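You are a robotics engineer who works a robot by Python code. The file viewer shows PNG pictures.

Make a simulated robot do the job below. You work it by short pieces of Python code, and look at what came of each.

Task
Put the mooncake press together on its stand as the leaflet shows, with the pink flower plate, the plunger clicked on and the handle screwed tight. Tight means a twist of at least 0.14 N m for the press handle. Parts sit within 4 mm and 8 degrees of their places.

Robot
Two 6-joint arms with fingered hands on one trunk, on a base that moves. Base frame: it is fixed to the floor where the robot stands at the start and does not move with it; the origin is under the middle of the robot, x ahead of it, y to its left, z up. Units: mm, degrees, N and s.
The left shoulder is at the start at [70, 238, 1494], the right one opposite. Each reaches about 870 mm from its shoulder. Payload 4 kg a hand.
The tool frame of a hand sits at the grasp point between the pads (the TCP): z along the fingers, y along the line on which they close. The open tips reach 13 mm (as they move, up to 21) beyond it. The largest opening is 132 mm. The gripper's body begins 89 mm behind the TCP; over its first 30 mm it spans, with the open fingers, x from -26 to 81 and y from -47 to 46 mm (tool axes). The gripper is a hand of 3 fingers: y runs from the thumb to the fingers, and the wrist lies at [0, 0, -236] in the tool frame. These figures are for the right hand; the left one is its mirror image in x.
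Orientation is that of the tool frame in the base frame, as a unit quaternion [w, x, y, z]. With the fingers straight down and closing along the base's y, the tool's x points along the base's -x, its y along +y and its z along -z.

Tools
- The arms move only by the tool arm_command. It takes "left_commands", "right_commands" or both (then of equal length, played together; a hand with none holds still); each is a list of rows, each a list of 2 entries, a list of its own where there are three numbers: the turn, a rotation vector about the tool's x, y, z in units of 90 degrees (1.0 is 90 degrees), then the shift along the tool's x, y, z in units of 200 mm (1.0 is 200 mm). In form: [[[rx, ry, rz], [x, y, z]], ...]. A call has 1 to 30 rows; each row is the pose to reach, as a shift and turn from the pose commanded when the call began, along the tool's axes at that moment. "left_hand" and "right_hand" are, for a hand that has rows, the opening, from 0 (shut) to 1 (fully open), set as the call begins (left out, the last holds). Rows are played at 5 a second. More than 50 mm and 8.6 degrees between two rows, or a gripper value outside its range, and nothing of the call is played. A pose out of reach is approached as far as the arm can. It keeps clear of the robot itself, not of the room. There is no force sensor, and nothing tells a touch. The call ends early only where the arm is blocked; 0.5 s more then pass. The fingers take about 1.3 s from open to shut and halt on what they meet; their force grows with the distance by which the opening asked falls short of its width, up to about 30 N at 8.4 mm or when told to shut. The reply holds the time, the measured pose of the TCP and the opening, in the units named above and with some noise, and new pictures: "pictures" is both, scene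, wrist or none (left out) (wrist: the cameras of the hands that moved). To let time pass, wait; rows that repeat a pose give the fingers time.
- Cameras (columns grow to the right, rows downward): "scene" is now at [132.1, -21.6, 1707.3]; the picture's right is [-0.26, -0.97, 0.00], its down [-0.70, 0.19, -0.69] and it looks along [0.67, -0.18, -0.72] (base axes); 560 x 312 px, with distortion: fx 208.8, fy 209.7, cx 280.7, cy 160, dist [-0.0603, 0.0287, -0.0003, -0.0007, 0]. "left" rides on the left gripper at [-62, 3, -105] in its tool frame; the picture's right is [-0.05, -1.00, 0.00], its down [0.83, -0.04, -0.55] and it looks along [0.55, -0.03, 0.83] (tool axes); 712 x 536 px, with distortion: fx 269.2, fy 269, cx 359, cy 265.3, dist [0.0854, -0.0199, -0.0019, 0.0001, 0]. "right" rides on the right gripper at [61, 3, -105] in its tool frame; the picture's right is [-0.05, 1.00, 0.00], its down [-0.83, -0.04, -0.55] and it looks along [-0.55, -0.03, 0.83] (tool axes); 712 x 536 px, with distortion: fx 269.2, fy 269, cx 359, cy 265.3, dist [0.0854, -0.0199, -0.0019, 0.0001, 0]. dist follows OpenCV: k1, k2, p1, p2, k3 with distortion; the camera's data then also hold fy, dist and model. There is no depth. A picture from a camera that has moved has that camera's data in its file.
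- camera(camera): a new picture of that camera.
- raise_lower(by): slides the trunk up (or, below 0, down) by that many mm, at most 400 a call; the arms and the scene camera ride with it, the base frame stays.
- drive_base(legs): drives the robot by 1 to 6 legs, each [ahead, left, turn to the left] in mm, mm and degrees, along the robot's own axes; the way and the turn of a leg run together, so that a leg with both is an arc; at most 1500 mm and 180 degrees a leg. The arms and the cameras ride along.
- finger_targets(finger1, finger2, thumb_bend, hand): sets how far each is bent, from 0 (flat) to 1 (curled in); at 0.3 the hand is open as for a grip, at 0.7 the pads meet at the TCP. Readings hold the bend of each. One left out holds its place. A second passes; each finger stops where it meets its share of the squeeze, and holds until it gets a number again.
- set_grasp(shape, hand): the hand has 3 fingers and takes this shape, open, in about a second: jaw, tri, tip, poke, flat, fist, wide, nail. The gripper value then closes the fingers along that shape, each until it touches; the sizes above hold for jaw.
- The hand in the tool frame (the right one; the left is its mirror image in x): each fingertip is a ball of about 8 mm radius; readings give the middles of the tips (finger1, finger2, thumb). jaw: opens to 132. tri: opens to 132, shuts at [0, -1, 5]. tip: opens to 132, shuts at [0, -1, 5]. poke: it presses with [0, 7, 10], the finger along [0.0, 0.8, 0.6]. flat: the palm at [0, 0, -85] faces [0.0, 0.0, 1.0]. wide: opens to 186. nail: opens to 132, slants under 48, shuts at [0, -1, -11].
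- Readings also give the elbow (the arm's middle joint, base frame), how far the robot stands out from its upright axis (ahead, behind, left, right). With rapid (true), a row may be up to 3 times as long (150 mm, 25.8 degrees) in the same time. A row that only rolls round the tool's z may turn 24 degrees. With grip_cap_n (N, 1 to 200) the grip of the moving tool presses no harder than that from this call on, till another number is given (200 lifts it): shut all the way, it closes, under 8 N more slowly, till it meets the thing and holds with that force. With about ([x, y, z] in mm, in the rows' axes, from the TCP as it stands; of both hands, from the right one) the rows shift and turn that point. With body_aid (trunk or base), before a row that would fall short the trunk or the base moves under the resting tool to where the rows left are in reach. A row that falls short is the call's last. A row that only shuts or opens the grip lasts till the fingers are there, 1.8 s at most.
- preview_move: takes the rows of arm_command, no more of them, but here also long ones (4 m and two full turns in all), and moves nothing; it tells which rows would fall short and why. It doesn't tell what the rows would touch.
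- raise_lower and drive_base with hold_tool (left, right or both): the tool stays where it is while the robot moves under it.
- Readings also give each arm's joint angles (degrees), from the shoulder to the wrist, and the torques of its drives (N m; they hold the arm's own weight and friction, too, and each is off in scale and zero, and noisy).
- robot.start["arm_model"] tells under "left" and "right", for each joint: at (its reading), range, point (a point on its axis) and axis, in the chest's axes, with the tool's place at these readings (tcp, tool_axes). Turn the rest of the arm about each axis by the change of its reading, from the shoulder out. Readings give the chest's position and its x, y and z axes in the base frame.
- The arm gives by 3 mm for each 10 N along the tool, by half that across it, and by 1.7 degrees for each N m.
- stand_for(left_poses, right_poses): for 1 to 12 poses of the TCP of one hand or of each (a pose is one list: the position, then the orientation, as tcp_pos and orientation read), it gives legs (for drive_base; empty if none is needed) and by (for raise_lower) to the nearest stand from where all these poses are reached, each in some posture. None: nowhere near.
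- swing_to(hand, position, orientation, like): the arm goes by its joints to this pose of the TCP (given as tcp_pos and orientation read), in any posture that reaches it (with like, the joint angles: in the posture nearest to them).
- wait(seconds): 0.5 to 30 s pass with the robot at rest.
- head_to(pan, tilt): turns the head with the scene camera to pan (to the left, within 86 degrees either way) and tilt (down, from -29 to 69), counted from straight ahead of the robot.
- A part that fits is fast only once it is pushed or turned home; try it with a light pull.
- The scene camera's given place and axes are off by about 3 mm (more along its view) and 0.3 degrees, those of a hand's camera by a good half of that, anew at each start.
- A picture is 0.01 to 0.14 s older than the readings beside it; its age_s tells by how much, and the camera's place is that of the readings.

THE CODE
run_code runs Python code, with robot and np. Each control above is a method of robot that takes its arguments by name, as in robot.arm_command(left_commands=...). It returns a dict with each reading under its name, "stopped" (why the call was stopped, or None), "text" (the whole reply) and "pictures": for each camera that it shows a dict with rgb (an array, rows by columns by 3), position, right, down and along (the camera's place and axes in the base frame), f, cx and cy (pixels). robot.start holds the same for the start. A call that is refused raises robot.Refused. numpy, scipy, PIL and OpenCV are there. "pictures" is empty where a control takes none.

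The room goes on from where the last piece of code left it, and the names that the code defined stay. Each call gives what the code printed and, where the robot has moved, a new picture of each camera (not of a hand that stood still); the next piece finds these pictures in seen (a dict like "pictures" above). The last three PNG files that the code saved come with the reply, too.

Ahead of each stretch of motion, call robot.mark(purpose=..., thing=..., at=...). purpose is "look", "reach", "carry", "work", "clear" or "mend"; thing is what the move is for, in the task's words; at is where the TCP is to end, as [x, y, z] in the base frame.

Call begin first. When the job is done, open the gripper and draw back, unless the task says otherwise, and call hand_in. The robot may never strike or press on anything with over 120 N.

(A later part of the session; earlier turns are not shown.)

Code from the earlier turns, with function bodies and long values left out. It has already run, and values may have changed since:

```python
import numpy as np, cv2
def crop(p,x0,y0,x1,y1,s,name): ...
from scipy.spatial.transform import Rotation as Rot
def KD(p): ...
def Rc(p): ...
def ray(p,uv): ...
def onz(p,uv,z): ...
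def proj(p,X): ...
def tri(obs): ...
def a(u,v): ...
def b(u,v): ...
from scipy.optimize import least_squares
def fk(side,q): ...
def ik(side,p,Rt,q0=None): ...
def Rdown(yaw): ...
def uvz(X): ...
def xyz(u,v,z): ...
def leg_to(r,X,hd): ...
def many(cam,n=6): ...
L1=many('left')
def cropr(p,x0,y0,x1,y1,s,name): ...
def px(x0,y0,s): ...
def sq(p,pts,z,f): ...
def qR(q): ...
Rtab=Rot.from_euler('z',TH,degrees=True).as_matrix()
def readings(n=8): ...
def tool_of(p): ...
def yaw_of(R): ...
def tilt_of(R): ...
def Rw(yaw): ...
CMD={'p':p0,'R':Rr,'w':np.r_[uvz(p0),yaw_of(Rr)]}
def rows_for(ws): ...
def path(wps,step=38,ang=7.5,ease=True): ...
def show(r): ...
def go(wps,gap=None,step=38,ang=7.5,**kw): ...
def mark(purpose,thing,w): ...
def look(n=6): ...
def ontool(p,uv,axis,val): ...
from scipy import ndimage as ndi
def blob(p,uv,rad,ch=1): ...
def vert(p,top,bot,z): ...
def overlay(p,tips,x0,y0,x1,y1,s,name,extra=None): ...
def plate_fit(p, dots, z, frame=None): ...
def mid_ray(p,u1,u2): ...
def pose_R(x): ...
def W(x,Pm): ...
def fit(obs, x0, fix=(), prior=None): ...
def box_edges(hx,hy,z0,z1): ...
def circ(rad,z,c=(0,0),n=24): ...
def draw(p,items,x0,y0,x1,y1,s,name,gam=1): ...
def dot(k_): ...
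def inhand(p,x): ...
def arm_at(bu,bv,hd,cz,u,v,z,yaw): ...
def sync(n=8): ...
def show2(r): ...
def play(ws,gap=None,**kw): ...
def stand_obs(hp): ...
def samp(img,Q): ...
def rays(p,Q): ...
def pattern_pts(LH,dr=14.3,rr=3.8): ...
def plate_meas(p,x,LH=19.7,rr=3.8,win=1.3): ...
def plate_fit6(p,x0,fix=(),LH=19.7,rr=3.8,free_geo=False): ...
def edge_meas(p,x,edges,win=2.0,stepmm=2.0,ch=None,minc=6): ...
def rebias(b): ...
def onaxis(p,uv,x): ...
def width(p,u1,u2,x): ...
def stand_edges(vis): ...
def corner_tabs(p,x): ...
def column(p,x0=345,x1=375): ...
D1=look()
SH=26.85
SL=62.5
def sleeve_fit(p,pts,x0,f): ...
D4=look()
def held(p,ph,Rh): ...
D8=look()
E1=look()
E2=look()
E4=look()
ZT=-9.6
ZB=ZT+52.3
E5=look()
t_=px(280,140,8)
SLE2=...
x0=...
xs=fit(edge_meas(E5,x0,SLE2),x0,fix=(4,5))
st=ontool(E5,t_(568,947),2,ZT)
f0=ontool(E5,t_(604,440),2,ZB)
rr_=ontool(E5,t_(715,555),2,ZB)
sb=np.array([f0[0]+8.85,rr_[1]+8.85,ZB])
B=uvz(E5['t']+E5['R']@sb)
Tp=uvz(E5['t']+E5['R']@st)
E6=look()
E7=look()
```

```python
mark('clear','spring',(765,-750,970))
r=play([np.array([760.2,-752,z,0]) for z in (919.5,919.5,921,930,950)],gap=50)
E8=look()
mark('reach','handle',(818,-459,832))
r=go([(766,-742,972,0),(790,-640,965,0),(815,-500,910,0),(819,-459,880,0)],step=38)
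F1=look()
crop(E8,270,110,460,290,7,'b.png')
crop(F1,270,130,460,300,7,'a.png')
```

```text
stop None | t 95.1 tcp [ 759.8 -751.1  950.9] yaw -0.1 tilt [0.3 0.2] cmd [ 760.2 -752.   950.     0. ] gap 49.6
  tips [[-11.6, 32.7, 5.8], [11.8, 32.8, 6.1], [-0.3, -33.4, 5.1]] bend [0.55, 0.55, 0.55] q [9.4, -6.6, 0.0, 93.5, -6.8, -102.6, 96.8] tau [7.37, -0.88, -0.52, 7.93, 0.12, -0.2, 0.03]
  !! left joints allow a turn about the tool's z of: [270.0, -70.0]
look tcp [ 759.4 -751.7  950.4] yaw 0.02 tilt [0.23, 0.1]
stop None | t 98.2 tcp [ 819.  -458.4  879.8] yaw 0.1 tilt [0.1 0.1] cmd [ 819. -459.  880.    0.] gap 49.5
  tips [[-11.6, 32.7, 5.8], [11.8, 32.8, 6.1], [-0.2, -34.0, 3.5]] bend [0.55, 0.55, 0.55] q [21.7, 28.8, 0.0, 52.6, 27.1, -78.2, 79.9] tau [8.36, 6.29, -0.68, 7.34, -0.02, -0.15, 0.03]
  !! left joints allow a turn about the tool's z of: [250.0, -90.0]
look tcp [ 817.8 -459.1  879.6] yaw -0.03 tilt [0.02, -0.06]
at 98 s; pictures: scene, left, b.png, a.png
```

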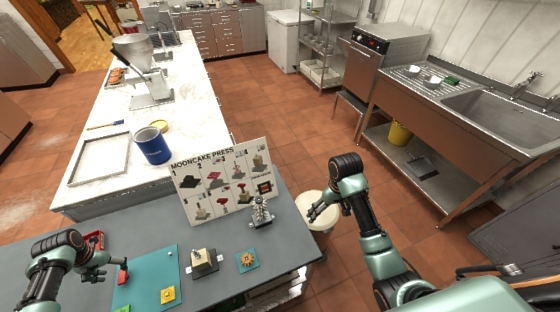

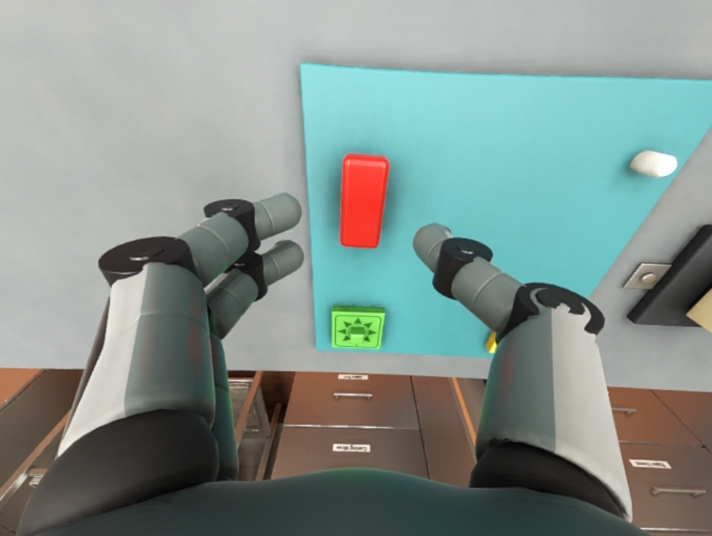

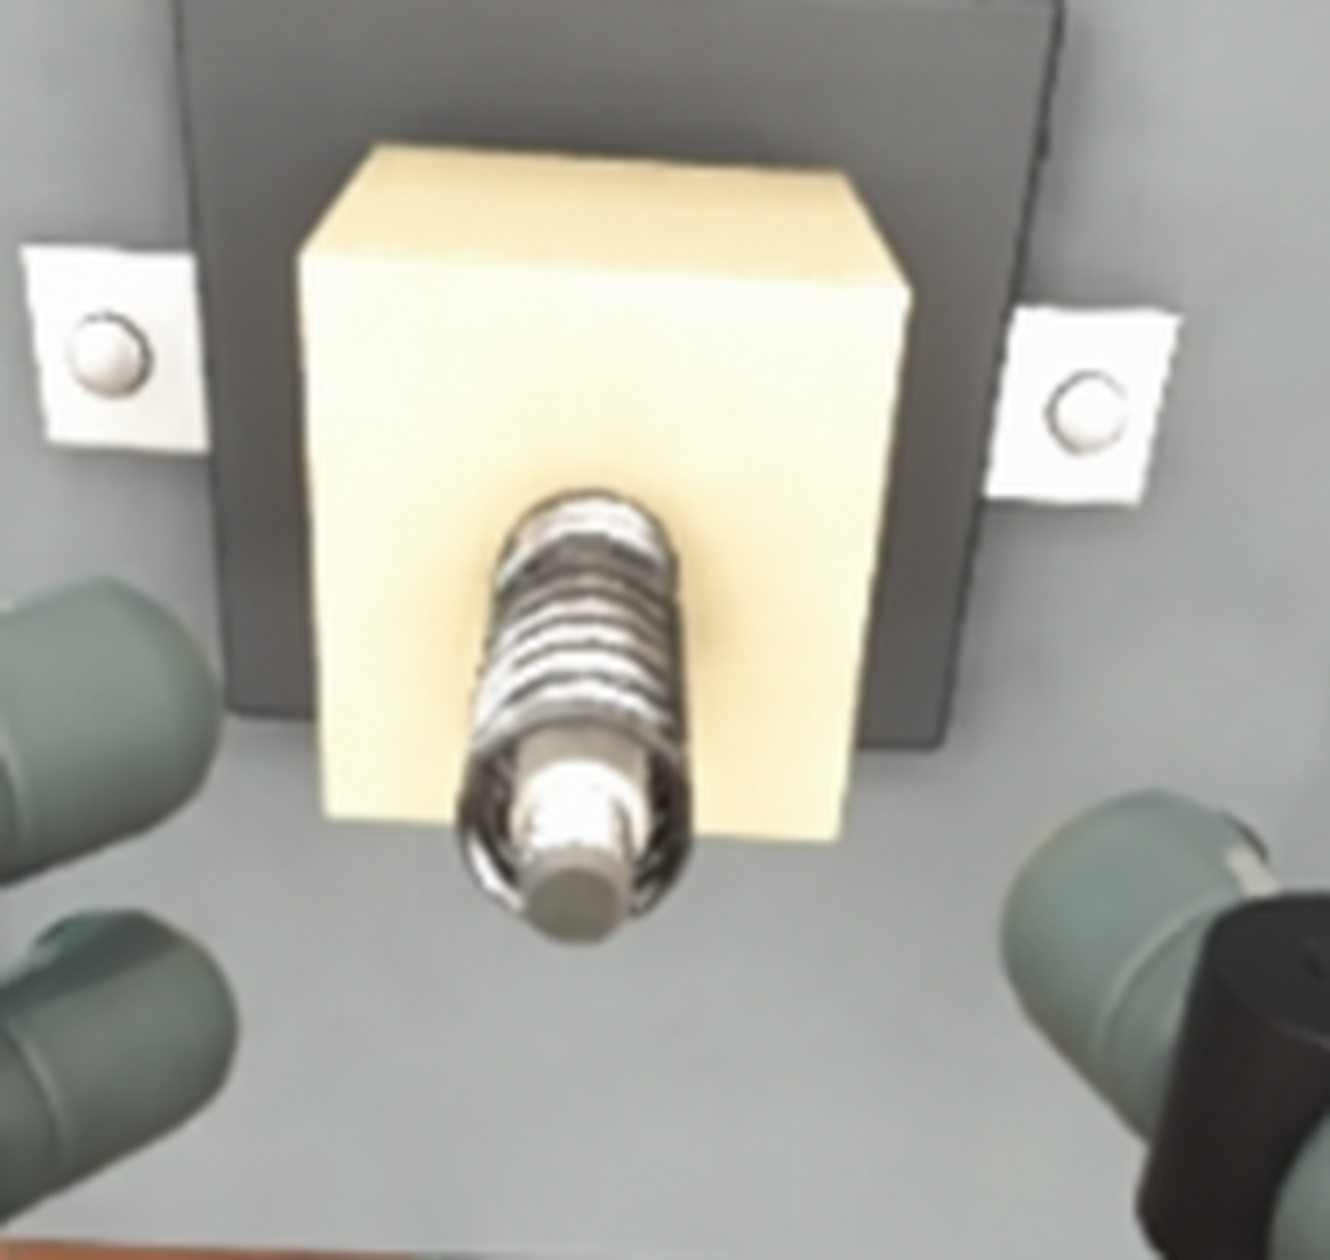

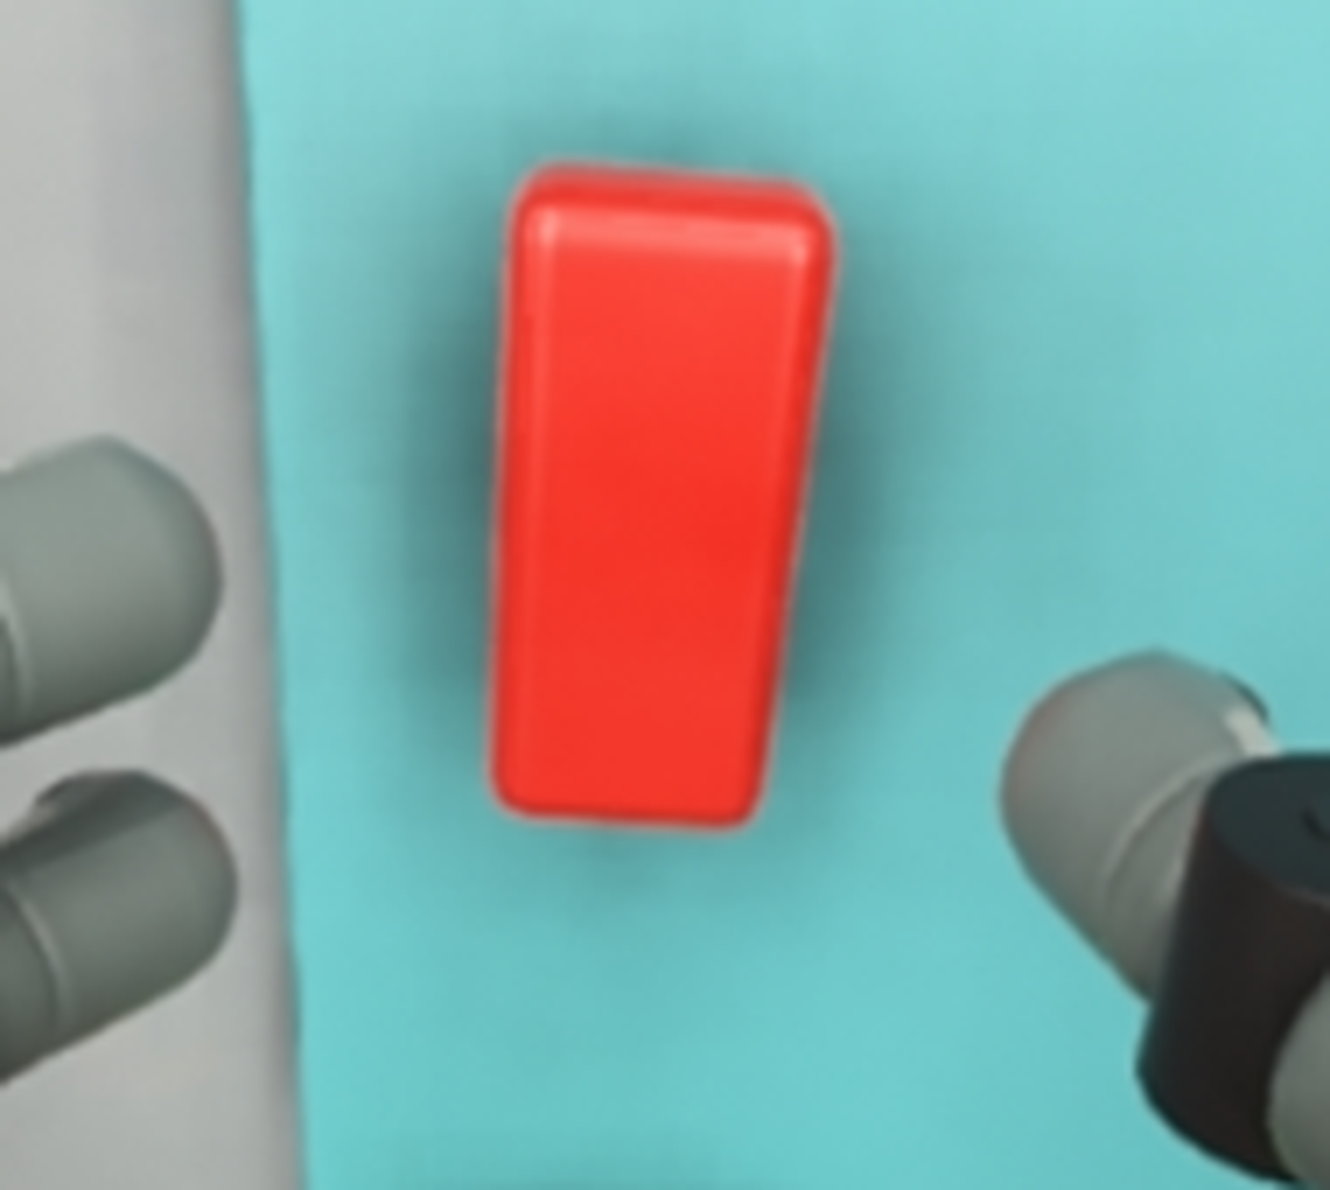

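```python
def red_contour(p,near,step=10,S=6):
    rgb=p['rgb'].astype(np.float32);x,y=int(near[0]),int(near[1]);x0,y0=max(0,x-95),max(0,y-95);x1,y1=min(712,x+95),min(536,y+95)
    sub=cv2.resize(rgb[y0:y1,x0:x1],None,fx=S,fy=S,interpolation=cv2.INTER_CUBIC)
    ch=sub[...,0]-(sub[...,1]+sub[...,2])/2
    lab,_=ndi.label(ch>35);k_=lab[int((y-y0)*S),int((x-x0)*S)];mk=ndi.binary_fill_holes(lab==k_)
    cs=max(cv2.findContours(mk.astype(np.uint8),cv2.RETR_EXTERNAL,cv2.CHAIN_APPROX_NONE)[0],key=len)[:,0].astype(float)
    sm=ndi.gaussian_filter1d(cs,6,axis=0,mode='wrap');tg=np.roll(sm,-4,0)-np.roll(sm,4,0);tg/=np.linalg.norm(tg,axis=1)[:,None];out=[];ts=np.linspace(-3*S,3*S,49);bg=[]
    for i in range(0,len(cs),step):
        n=np.array([-tg[i,1],tg[i,0]]);Q=sm[i]+ts[:,None]*n;v=ndi.map_coordinates(ch,[Q[:,1],Q[:,0]],order=1,mode='nearest')
        if v[0]<v[-1]: Q=Q[::-1];v=v[::-1]
        th=(v[:8].mean()+v[-6:].mean())/2;j=np.where(v<th)[0]
        if len(j)==0 or j[0]==0: continue
        j=j[0];q=Q[j-1]+(Q[j]-Q[j-1])*(v[j-1]-th)/(v[j-1]-v[j]);q=(q+.5)/S-.5+[x0,y0]
        if 4<q[0]<707 and 4<q[1]<531: out.append(q);bg.append(v[-6:].mean())
    return np.array(out),np.array(bg)
def sdf_handle(X,g):
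    a_,b2,c2,rr,br,bh=g   # origin: middle of top face
    q=np.abs(X-[0,0,-c2])-[a_-rr,b2-rr,c2-rr];d=np.linalg.norm(np.maximum(q,0),axis=-1)+np.minimum(q.max(-1),0)-rr
    q=np.stack([np.hypot(X[...,0],X[...,1])-br,np.abs(X[...,2]+c2+(bh-c2)/2)-(bh-c2)/2],-1);d2=np.linalg.norm(np.maximum(q,0),axis=-1)+np.minimum(q.max(-1),0)
    return np.minimum(d,d2)
def sil_res(p,D,x,g):
    Rm=Rtab@pose_R(x);o=Rm.T@(p['position']-xyz(*x[:3]));d=D@Rm;tc=-(d@o)
    t=tc[:,None]+np.linspace(-45,55,101);s=sdf_handle(o+t[...,None]*d[:,None],g);t0=t[np.arange(len(t)),s.argmin(1)]
    t=t0[:,None]+np.linspace(-1,1,21);return sdf_handle(o+t[...,None]*d[:,None],g).min(1)
views=[]
for nm,p in [('L1',L1),('D1',D1),('D4',D4),('E4',E4),('E2',E2),('F1',F1),('E1',E1)]:
    c0=proj(p,xyz(819,-459,832))[0];Q,bg=red_contour(p,c0);Q=Q[bg<-25];views.append((nm,p,Q,rays(p,Q)));print(nm,len(Q))
def f(y):
    out=[]
    for i,(nm,p,Q,D) in enumerate(views):
        x=np.r_[y[:3]+y[10+3*i:13+3*i],y[3],0,0];dist=np.linalg.norm(p['position']-xyz(*x[:3]))
        out+=[sil_res(p,D,x,y[4:10])*269/dist/.4/3,y[10+3*i:13+3*i]/(2. if nm=='L1' else .8)]
    return np.concatenate(out)
s=least_squares(f,np.r_[819,-459,834,0,28,13,7,3,11,28,np.zeros(3*len(views))],loss='soft_l1',diff_step=None,x_scale=1.)
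print(s.x[:10].round(2).tolist(),s.x[10:].reshape(-1,3),np.sqrt((s.fun**2).mean())*1.2)
HG_=s.x[4:10].copy();xh0=np.r_[s.x[:4],0,0]
crop(E4,40,155,160,265,9,'a.png')
```

```text
L1 62
D1 118
D4 92
E4 89
E2 85
F1 153
E1 58
[819.87, -459.49, 834.18, -1.47, 27.98, 12.95, 7.01, 4.52, 12.06, 28.37] [[ 0.   0.6  0.9]
 [ 0.3  0.5 -0.3]
 [-0.5  0.   0.1]
 [ 0.6  0.2  0.1]
 [ 1.1  0.7  0.5]
 [-1.2 -1.3 -0.1]
 [-0.4 -1.  -0.4]] 0.20125441497075633
at 98 s; pictures: a.png
```

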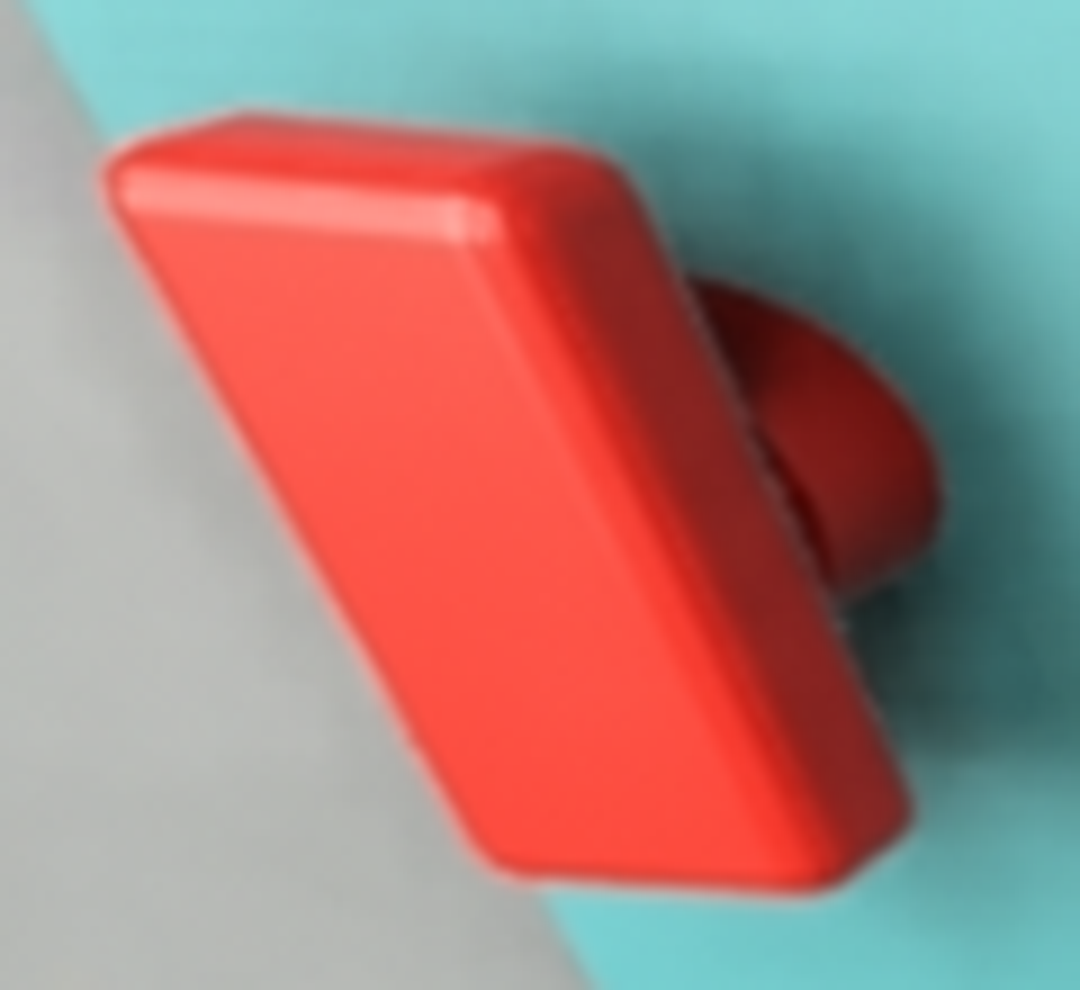

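```python
r=go([(819.2,-460.2,855,-1.5),(819.2,-460.2,831.5,-1.5)],gap=40,step=16)
F2=look()
def handle_fit(p,x0,fix=(),bgmax=30,prior=None,keep=None):
    x=np.array(x0,float);Q,bg=red_contour(p,proj(p,W(x,(0,0,0)))[0],step=6);Q=Q[bg<bgmax]
    if keep is not None: Q=Q[keep(Q)]
    D=rays(p,Q);fr=[i for i in range(6) if i not in fix];xx0=x.copy()
    def f(y):
        xx=xx0.copy();xx[fr]=y;e=sil_res(p,D,xx,HG_)
        return np.r_[e,[(xx[i]-xx0[i])*w_ for i,w_ in (prior or {}).items()]]
    s=least_squares(f,x[fr],loss='cauchy',f_scale=.2);x[fr]=s.x
    ph_,Rh_=inhand(p,x)
    print('handle',x.round(2).tolist(),'n',len(Q),'med',round(float(np.median(np.abs(s.fun))),3),'in hand',ph_.round(2).tolist(),Rot.from_matrix(np.diag([-1.,1,-1])@Rh_).as_euler('zyx',degrees=True).round(2).tolist());return x
xh2=handle_fit(F2,xh0,fix=(4,5));xh2b=handle_fit(F2,xh2)
crop(F2,260,140,470,330,6,'a.png')
```

```text
stop None | t 99.6 tcp [ 819.7 -459.9  833.6] yaw -1.6 tilt [-0.2 -0.1] cmd [ 819.2 -460.2  831.5   -1.5] gap 40.7
  tips [[-12.3, 27.7, 5.0], [11.8, 27.8, 5.1], [0.6, -28.9, 4.5]] bend [0.58, 0.58, 0.58] q [28.6, 25.5, 0.0, 34.1, 24.2, -67.2, 72.9] tau [8.87, 5.7, -1.0, 6.89, -0.05, -0.25, 0.02]
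  !! left joints allow a turn about the tool's z of: [240.0, -100.0]
look tcp [ 819.5 -459.8  832.5] yaw -1.57 tilt [-0.08, -0.07]
handle [820.34, -460.05, 834.97, -1.37, 0.0, 0.0] n 321 med 0.034 in hand [-0.8, -0.21, -2.43] [0.2, -0.08, 0.08]
handle [820.35, -460.06, 835.01, -1.37, -0.09, 0.12] n 321 med 0.033 in hand [-0.8, -0.22, -2.47] [0.21, -0.17, 0.2]
at 100 s; pictures: scene, left, a.png
```

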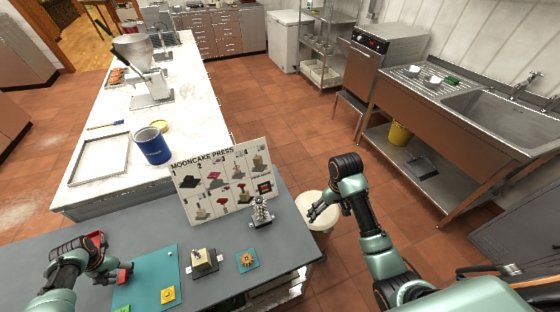

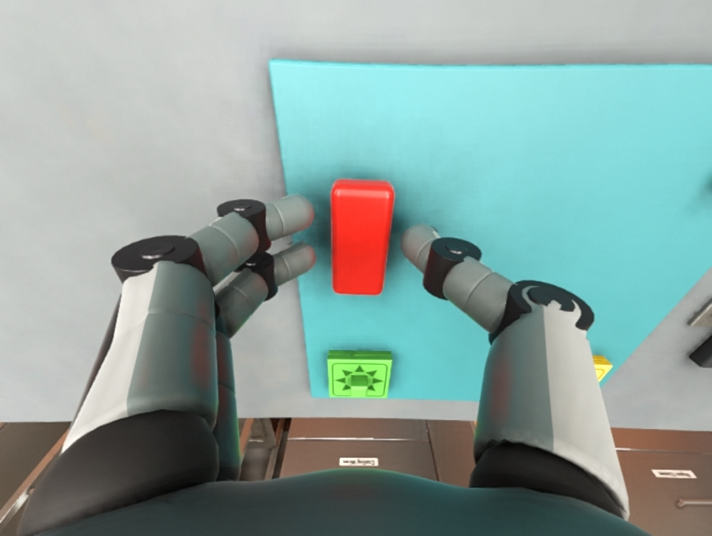

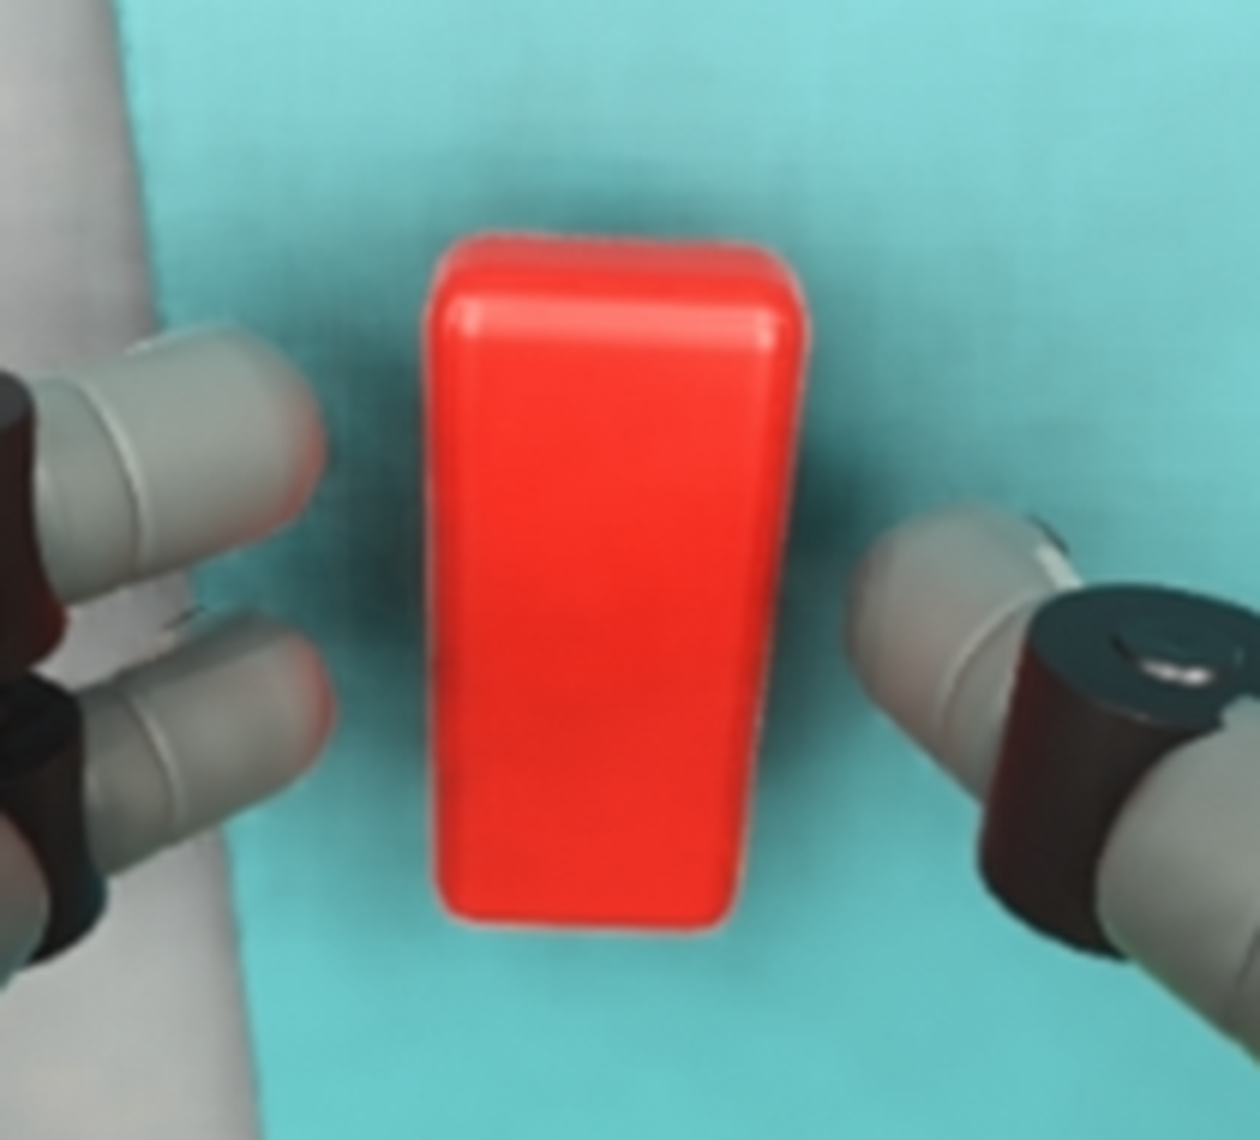

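```python
r=play([CMD['w']]*6,gap=0,grip_cap_n=20)
F3=look(3)
mark('carry','handle',(760,-748,972))
r=play([np.array([819.2,-460.2,z,-1.5]) for z in (835,843,858)])
F4=look()
xh4=handle_fit(F4,xh2+np.r_[uvz(F4['t']-F2['t']),0,0,0])
crop(F4,260,140,470,330,6,'a.png')
```

```text
stop None | t 101.6 tcp [ 819.4 -459.8  833.6] yaw -1.6 tilt [-0.2 -0.1] cmd [ 819.2 -460.2  831.5   -1.5] gap 23.1
  tips [[-12.7, 18.2, 5.1], [12.2, 16.4, 5.7], [0.1, -19.7, 3.7]] bend [0.64, 0.64, 0.63] q [28.6, 25.5, 0.0, 34.2, 24.2, -67.2, 73.0] tau [9.69, 5.75, -0.9, 6.66, 0.06, -0.15, 0.03]
  !! left joints allow a turn about the tool's z of: [240.0, -100.0]
look tcp [ 819.2 -459.8  832.6] yaw -1.56 tilt [-0.1, -0.05]
stop None | t 102.7 tcp [ 817.9 -459.9  859.4] yaw -1.6 tilt [-0.1  0. ] cmd [ 819.2 -460.2  858.    -1.5] gap 23.1
  tips [[-12.7, 18.2, 5.1], [12.2, 16.4, 5.7], [0.1, -19.7, 3.7]] bend [0.64, 0.64, 0.63] q [23.8, 27.4, 0.0, 46.3, 25.9, -74.3, 76.5] tau [8.82, 6.01, -0.69, 7.08, 0.16, -0.17, -0.03]
  !! left joints allow a turn about the tool's z of: [240.0, -90.0]
look tcp [ 817.9 -459.8  859.3] yaw -1.51 tilt [0.01, -0.09]
handle [818.62, -459.62, 861.11, -0.18, 0.61, -0.72] n 321 med 0.062 in hand [-0.7, 0.16, -1.77] [1.33, 0.6, -0.65]
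at 103 s; pictures: scene, left, a.png
```

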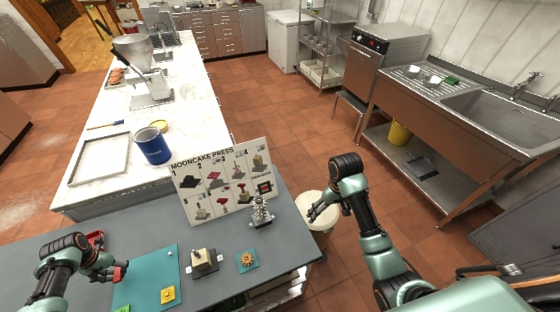

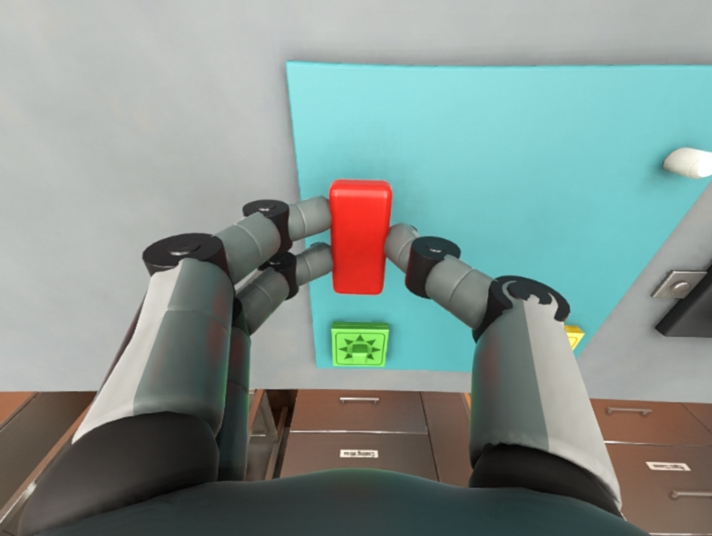

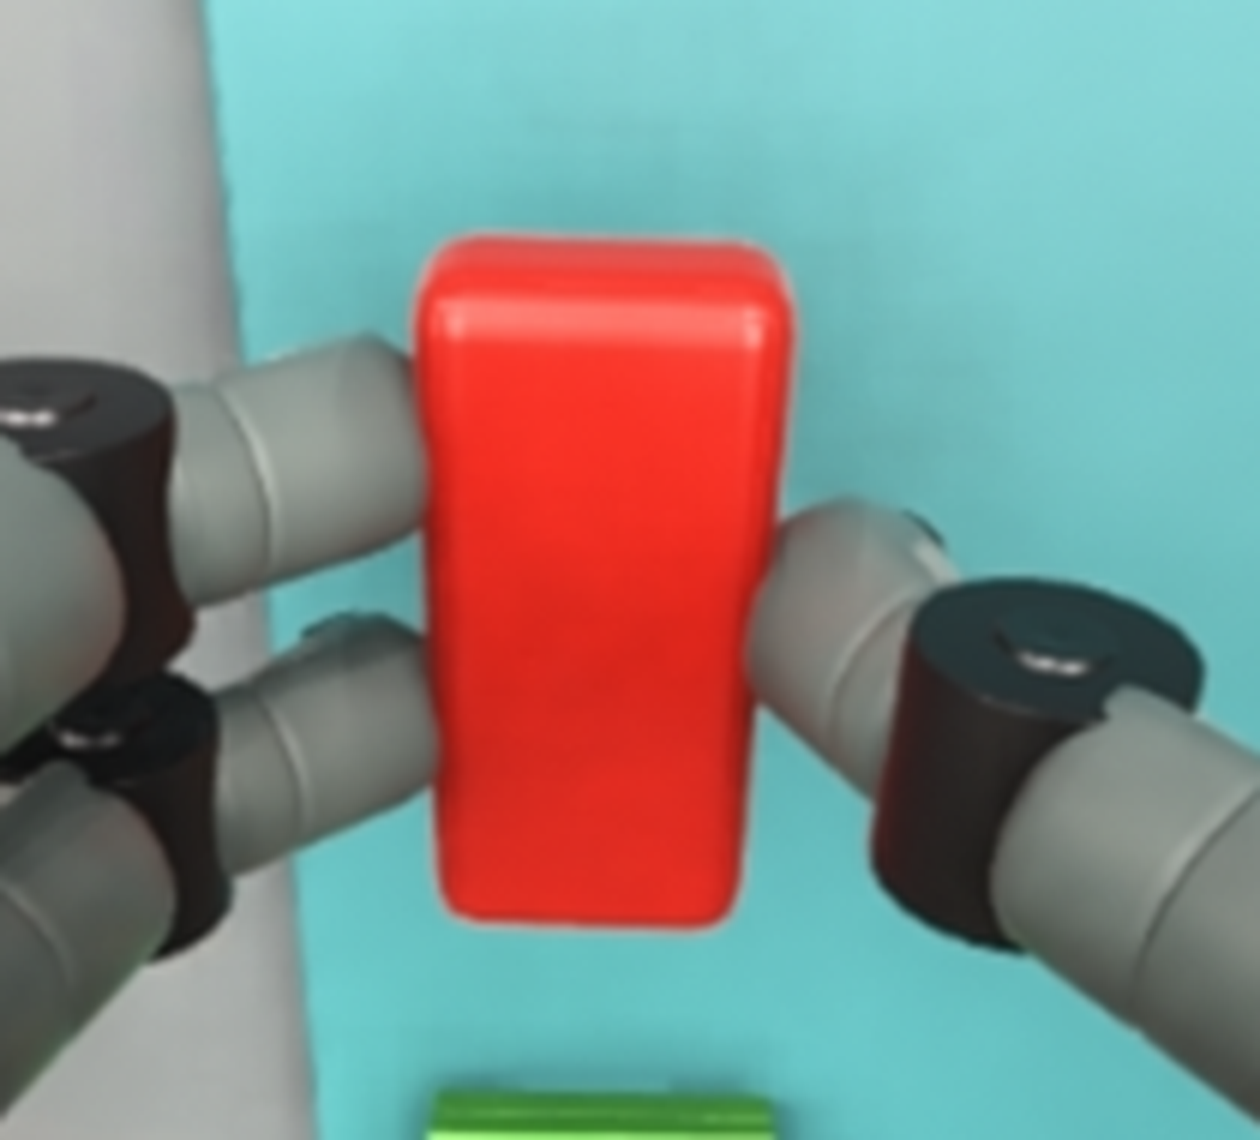

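```python
ws=path([(812,-485,930,10),(790,-600,988,38),(762,-730,995,66),(760.3,-749,988,70)],36,7.8)
print(len(ws),robot.preview_move(left_commands=rows_for(ws))['text'])
r=play(ws)
F5=look()
crop(F5,250,90,480,320,6,'a.png')
```

```text
12 every row is in reach
left fingertips at the last pose, as now bent (base frame): [[983.0, -354.0, 983.0], [986.0, -378.0, 983.0], [1021.0, -363.0, 985.0]]
stop None | t 105.5 tcp [ 756.7 -750.3  988.4] yaw 70.0 tilt [-0.2  0.4] cmd [ 760.3 -749.   988.    70. ] gap 23.1
  tips [[-12.7, 18.2, 5.1], [12.2, 16.4, 5.7], [-0.4, -19.4, 3.2]] bend [0.64, 0.64, 0.63] q [10.6, -7.1, 0.0, 98.8, -7.8, -109.5, 166.2] tau [7.83, -0.82, -0.79, 8.07, 0.13, -0.23, -0.07]
  !! left joints allow a turn about the tool's z of: [330.0, 0.0]
look tcp [ 758.  -749.5  988.9] yaw 70.17 tilt [-0.18, 0.35]
at 105 s; pictures: scene, left, a.png
```

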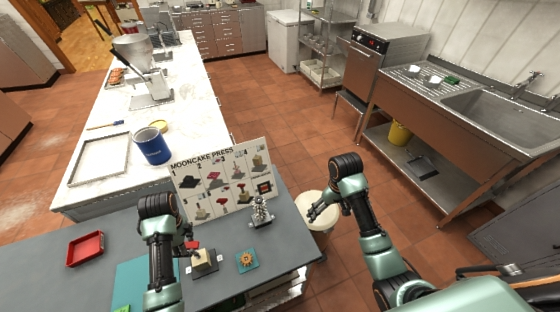

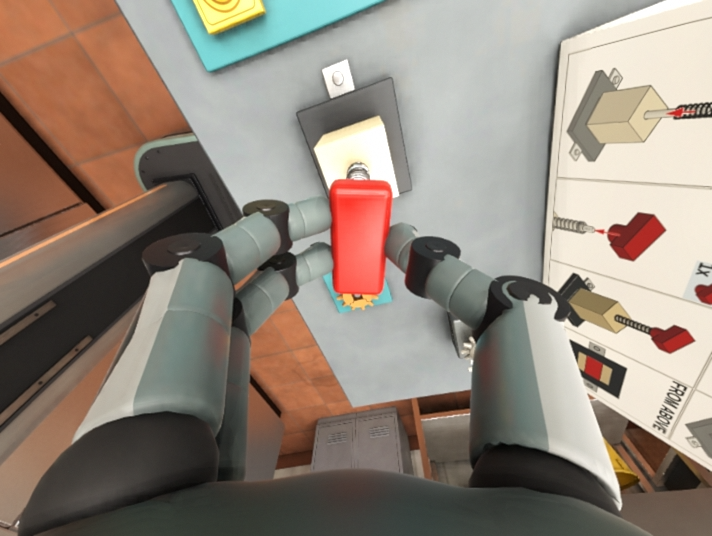

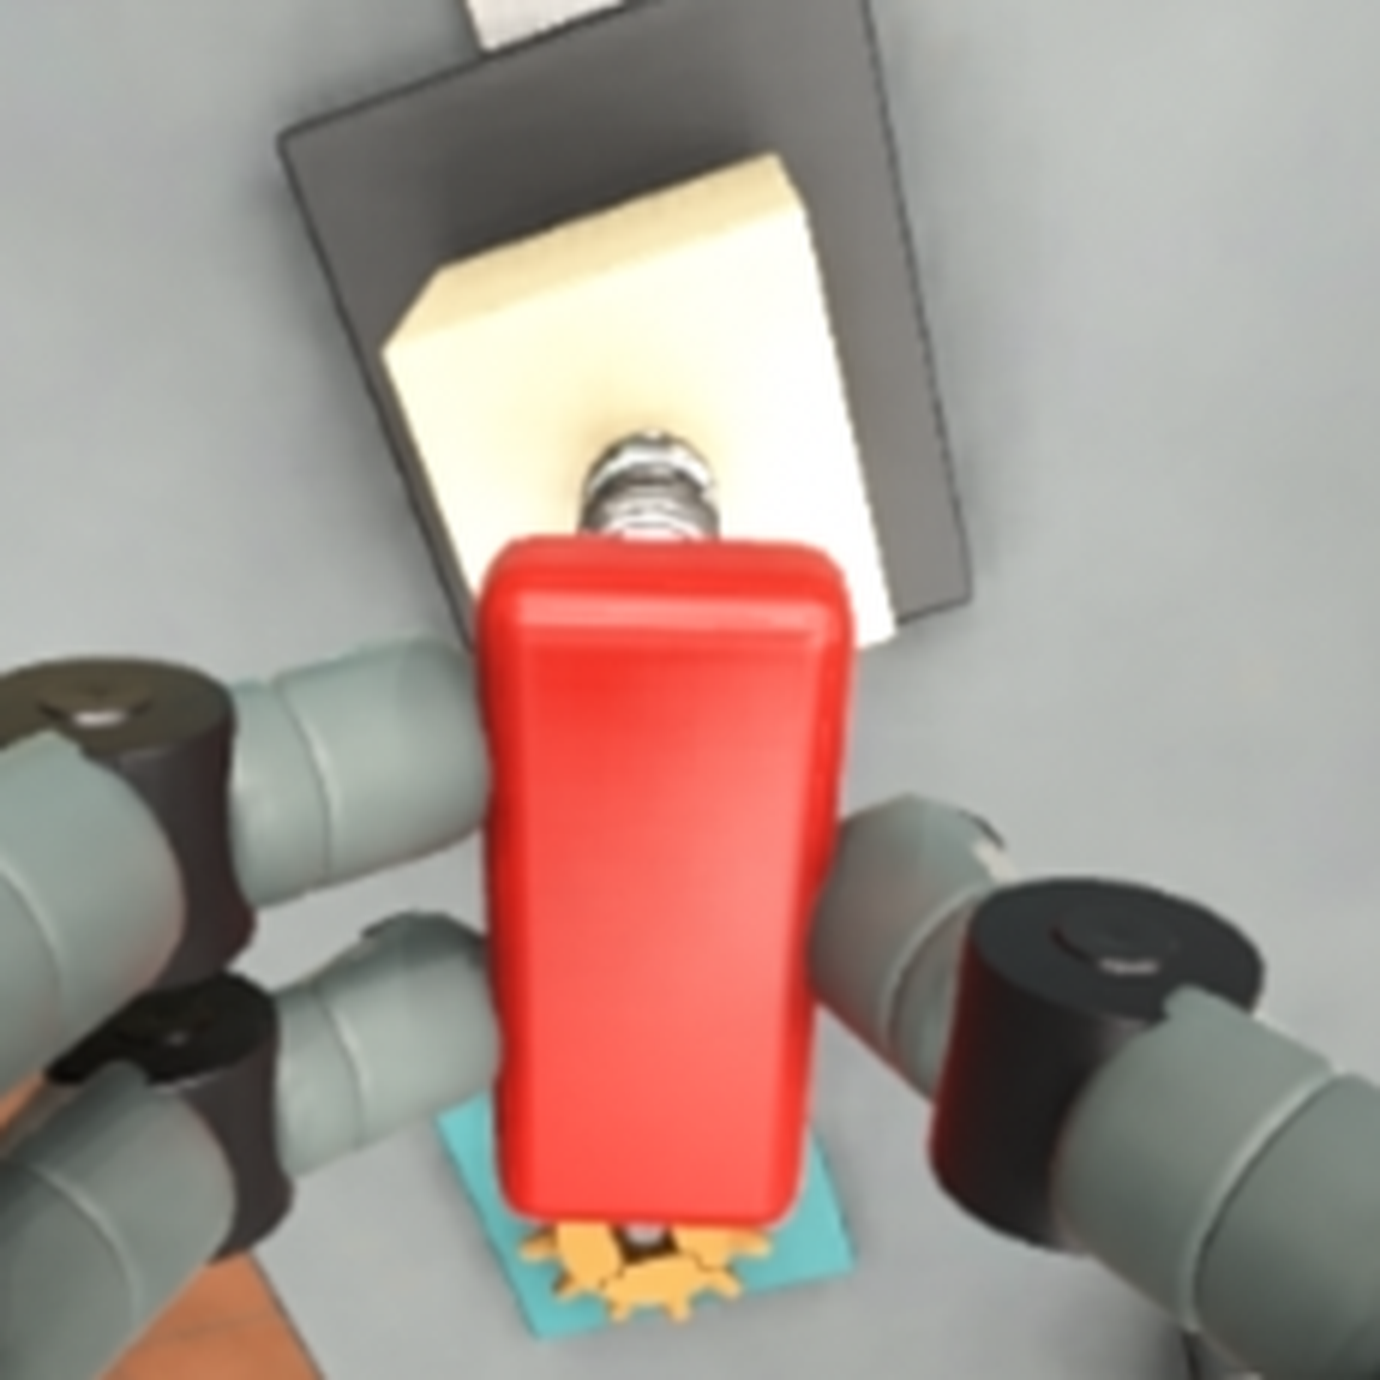

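```python
def sleeve_auto(p,x0,fix=(4,5),quiet=False):
    x=np.array(x0,float);rgb=p['rgb'].astype(float);G=rgb[...,:2].mean(2)
    for win in (5,2,1.5):
        o=(Rtab@pose_R(x)).T@(p['position']-xyz(*x[:3]));obs=[]
        vis={'t':o[2]>0,'b':False,0:o[0]>SH,1:o[1]<-SH,2:o[0]<-SH,3:o[1]>SH};C=[(SH,SH),(SH,-SH),(-SH,-SH),(-SH,SH)];cen=proj(p,W(x,(0,0,-25)))[0]
        E=[]
        for i in range(4):
            A,B=C[i],C[(i+1)%4]
            if not vis[i]: E.append(((*A,0),(*B,0)))
            else: E.append(((*A,-SL),(*B,-SL)))
            if vis[i]!=vis[(i-1)%4]: E.append(((*A,0),(*A,-SL)))
        for A,B in E:
            A=np.array(A,float);B=np.array(B,float)
            for t in np.linspace(.08,.92,16):
                c0=A+(B-A)*t;q0,q1=proj(p,W(x,[c0,c0+(B-A)*.01]));tt=(q1-q0)/np.linalg.norm(q1-q0);nn=np.array([-tt[1],tt[0]]);nn*=np.sign(nn@(q0-cen))
                ts=np.linspace(-win,win,41);Q=q0+ts[:,None]*nn;gv=-np.gradient(samp(G,Q),ts);i=gv.argmax()
                if not(1<i<39) or gv[i]<12: continue
                ci=rgb[tuple(np.round(Q[i]-2.5*nn).astype(int)[::-1])];co=rgb[tuple(np.round(Q[i]+2.5*nn).astype(int)[::-1])]
                if ci[0]>150 and ci[1]>.8*ci[0] and ci[0]>=ci[1]-2 and abs(co[0]-co[1])<9 and co[1]<ci[1]-25: obs.append((p,'l',(A,B),Q[i]))
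        fr=[i for i in range(6) if i not in fix];D=rays(p,[o_[3] for o_ in obs]);As=np.array([o_[2][0] for o_ in obs]);Bs=np.array([o_[2][1] for o_ in obs])
        def f(y):
            xx=x.copy();xx[fr]=y;n=np.cross(W(xx,As)-p['position'],W(xx,Bs)-p['position']);return 269*(n*D).sum(1)/np.linalg.norm(n,axis=1)
        s=least_squares(f,x[fr],loss='cauchy',f_scale=.4);x[fr]=s.x
    if not quiet: print('sleeve',x.round(2).tolist(),'n',len(obs),'med',round(float(np.median(np.abs(s.fun))),2))
    return x
xe8=sleeve_auto(E8,[759.5,-748.5,877,0,0,0]);xe7=sleeve_auto(E7,[759.5,-748.5,877,0,0,0]);xd8=sleeve_auto(D8,[759.5,-748.5,877,0,0,0])
for p,x,uv in [(E8,xe8,px(270,110,7)(577,906)),(E7,xe7,px(270,130,7)(572,1037)),(D8,xd8,px(240,100,4)(455,1247))]:
    print('rod top rel',[(uvz(onz(p,uv,x[2]+h_))-x[:3]).round(2).tolist() for h_ in (67.5,68.2,69)])
xf5=sleeve_auto(F5,[759.5,-748.5,877,0,0,0])
phh,Rhh=inhand(F4,xh4);xh5=handle_fit(F5,held(F5,phh,Rhh))
print('boss bottom - sleeve',uvz(W(xh5,(0,0,-28.3))[0])-xf5[:3])
draw(F5,[(xf5,box_edges(SH,SH,-SL,0)+circ(8.85,0),(0,0,255))],285,95,425,215,9,'a.png')
```

```text
sleeve [760.86, -748.09, 876.32, -0.11, 0.0, 0.0] n 88 med 0.08
sleeve [759.35, -747.27, 877.29, -0.1, 0.0, 0.0] n 68 med 0.09
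sleeve [759.98, -748.41, 876.96, -0.29, 0.0, 0.0] n 89 med 0.12
rod top rel [[-0.13, -0.18, 67.5], [0.24, -0.19, 68.2], [0.66, -0.19, 69.0]]
rod top rel [[0.29, 0.11, 67.5], [0.81, 0.11, 68.2], [1.39, 0.11, 69.0]]
rod top rel [[-0.22, 0.11, 67.5], [1.07, 0.14, 68.2], [2.55, 0.18, 69.0]]
sleeve [757.8, -745.31, 877.28, 0.14, 0.0, 0.0] n 74 med 0.07
handle [758.25, -748.85, 990.39, 71.49, 0.27, -1.13] n 357 med 0.132 in hand [-0.67, -0.02, -1.44] [1.32, 1.42, -0.42]
boss bottom - sleeve [ 0.3 -4.1 84.8]
at 105 s; pictures: a.png
```

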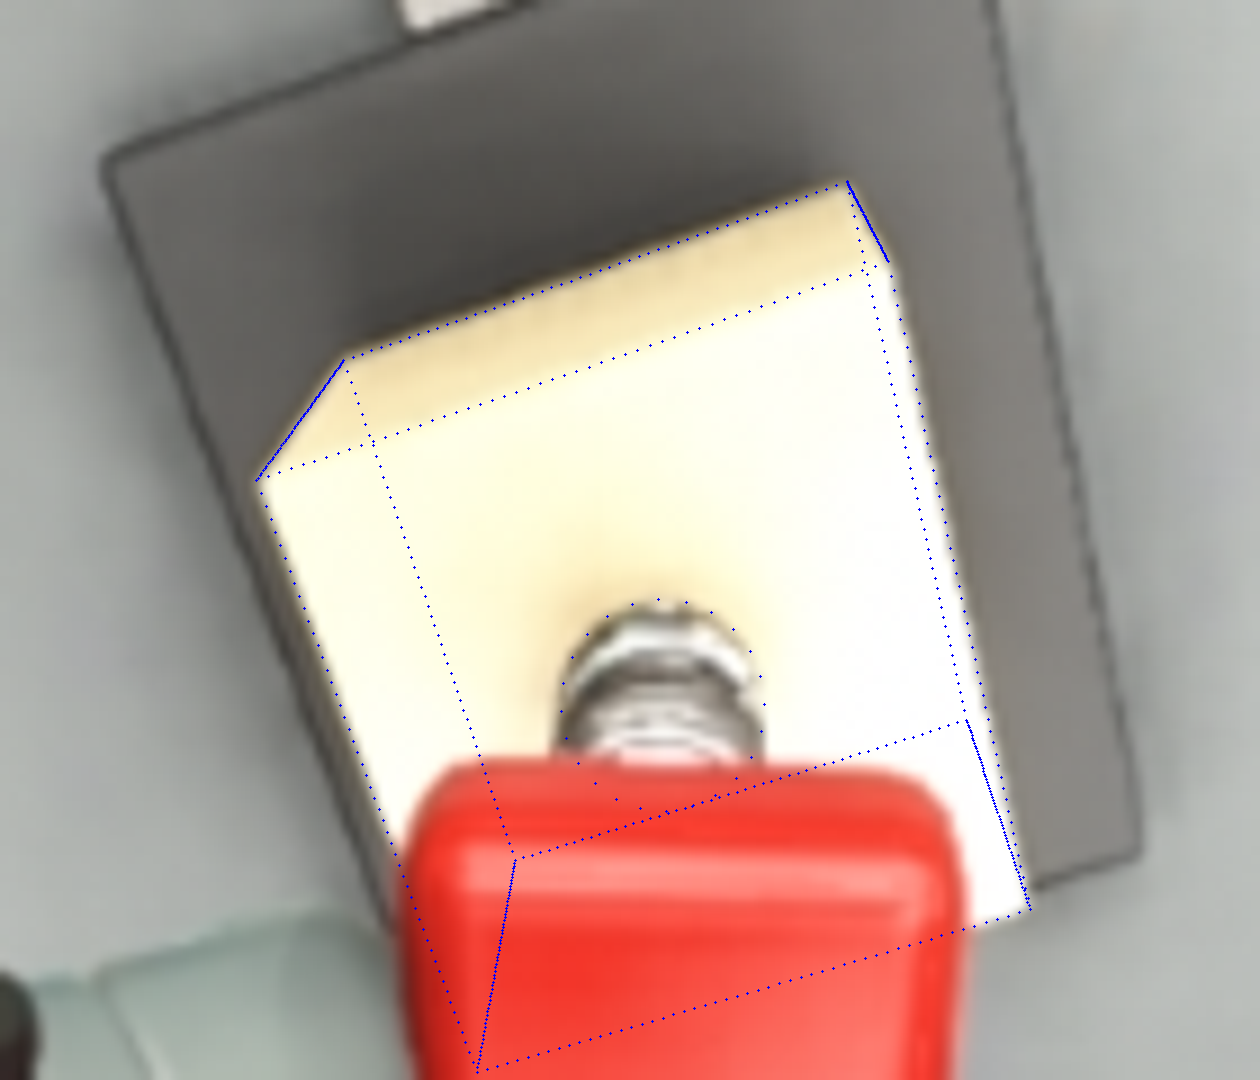

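```python
r=play([np.array(w) for w in [(759.6,-747,985,70),(759.2,-745.6,979,70),(759.2,-745.6,974.5,70)]])
def state(n=6,x_s=None):
    p=look(n);xs=sleeve_auto(p,[759,-747.5,877,0,0,0] if x_s is None else x_s);xh=handle_fit(p,held(p,phh,Rhh),prior={4:.3,5:.3})
    print('  handle top - sleeve',(xh[:3]-xs[:3]).round(2).tolist(),' boss bottom',(uvz(W(xh,(0,0,-28.3))[0])-xs[:3]).round(2).tolist(),'handle yaw',round(xh[3],1),'sleeve yaw',round(xs[3],1))
    return p,xs,xh
F6,xf6,xh6=state(x_s=xf5)
print('by first in-hand pose',uvz(W(held(F6,phh,Rhh),(0,0,-28.3))[0])-xf6[:3])
```

```text
stop None | t 107.3 tcp [ 758.7 -743.7  975.1] yaw 69.9 tilt [-0.2  0.2] cmd [ 759.2 -745.6  974.5   70. ] gap 23.1
  tips [[-12.7, 18.2, 5.1], [12.2, 16.4, 5.7], [-0.4, -19.4, 3.2]] bend [0.64, 0.64, 0.63] q [9.8, -6.0, 0.0, 97.3, -6.5, -107.2, 166.4] tau [6.94, -0.88, -0.95, 8.31, 0.07, -0.17, -0.05]
  !! left joints allow a turn about the tool's z of: [330.0, 0.0]
look tcp [ 758.  -745.3  974. ] yaw 69.97 tilt [-0.11, 0.27]
sleeve [758.31, -746.31, 876.47, 0.07, 0.0, 0.0] n 73 med 0.08
handle [758.25, -744.7, 974.98, 71.26, 0.36, -2.05] n 419 med 0.184 in hand [-0.65, -0.03, -0.97] [1.29, 2.26, -0.57]
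  handle top - sleeve [-0.06, 1.61, 98.51]  boss bottom [-0.24, 0.6, 70.23] handle yaw 71.3 sleeve yaw 0.1
by first in-hand pose [-0.1  1.5 71. ]
at 107 s; pictures: scene, left
```

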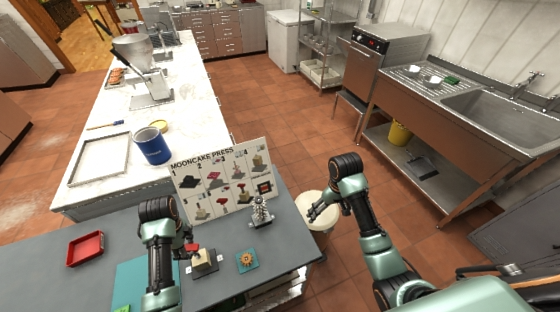

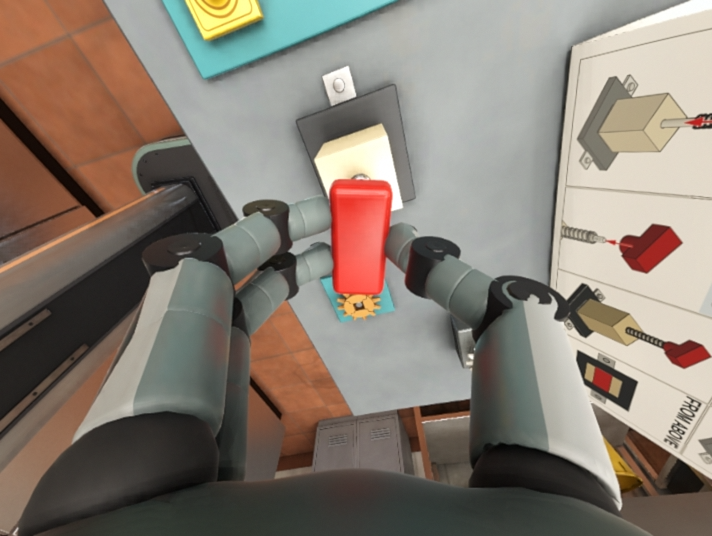

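```python
mark('work','handle',(759.3,-746.7,962))
r=play([np.array([759.3,-746.7,z,70]) for z in (973.5,971,968.5,966.5)])
def state(n=6,x_s=None):
    p=look(n);xs=sleeve_auto(p,[759,-747.5,877,0,0,0] if x_s is None else x_s)
    xh=handle_fit(p,held(p,phh,Rhh),prior={4:1,5:1},bgmax=12)
    print('  handle top - sleeve',(xh[:3]-xs[:3]).round(2).tolist(),' tcp-sleeve',(uvz(p['t'])-xs[:3]).round(2).tolist(),'handle yaw',round(xh[3],1),'sleeve yaw',round(xs[3],1))
    return p,xs,xh
F7,xf7,xh7=state(x_s=xf6)
```

```text
stop None | t 108.3 tcp [ 757.4 -747.   968. ] yaw 70.0 tilt [-0.1  0.3] cmd [ 759.3 -746.7  966.5   70. ] gap 23.1
  tips [[-12.7, 18.2, 5.1], [12.2, 16.4, 5.7], [-0.4, -19.4, 3.2]] bend [0.64, 0.64, 0.63] q [9.8, -6.3, 0.0, 96.0, -6.7, -105.9, 166.5] tau [6.99, -1.42, -0.72, 8.34, -0.05, -0.08, -0.03]
  !! left joints allow a turn about the tool's z of: [330.0, 0.0]
look tcp [ 758.2 -746.3  967.5] yaw 70.02 tilt [-0.15, 0.4]
sleeve [757.88, -745.09, 876.96, 0.12, 0.0, 0.0] n 75 med 0.07
handle [758.36, -745.67, 968.81, 71.39, -0.21, -1.59] n 335 med 0.154 in hand [-0.63, 0.05, -1.31] [1.38, 1.75, -1.02]
  handle top - sleeve [0.48, -0.58, 91.85]  tcp-sleeve [0.31, -1.18, 90.53] handle yaw 71.4 sleeve yaw 0.1
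at 108 s; pictures: scene, left
```

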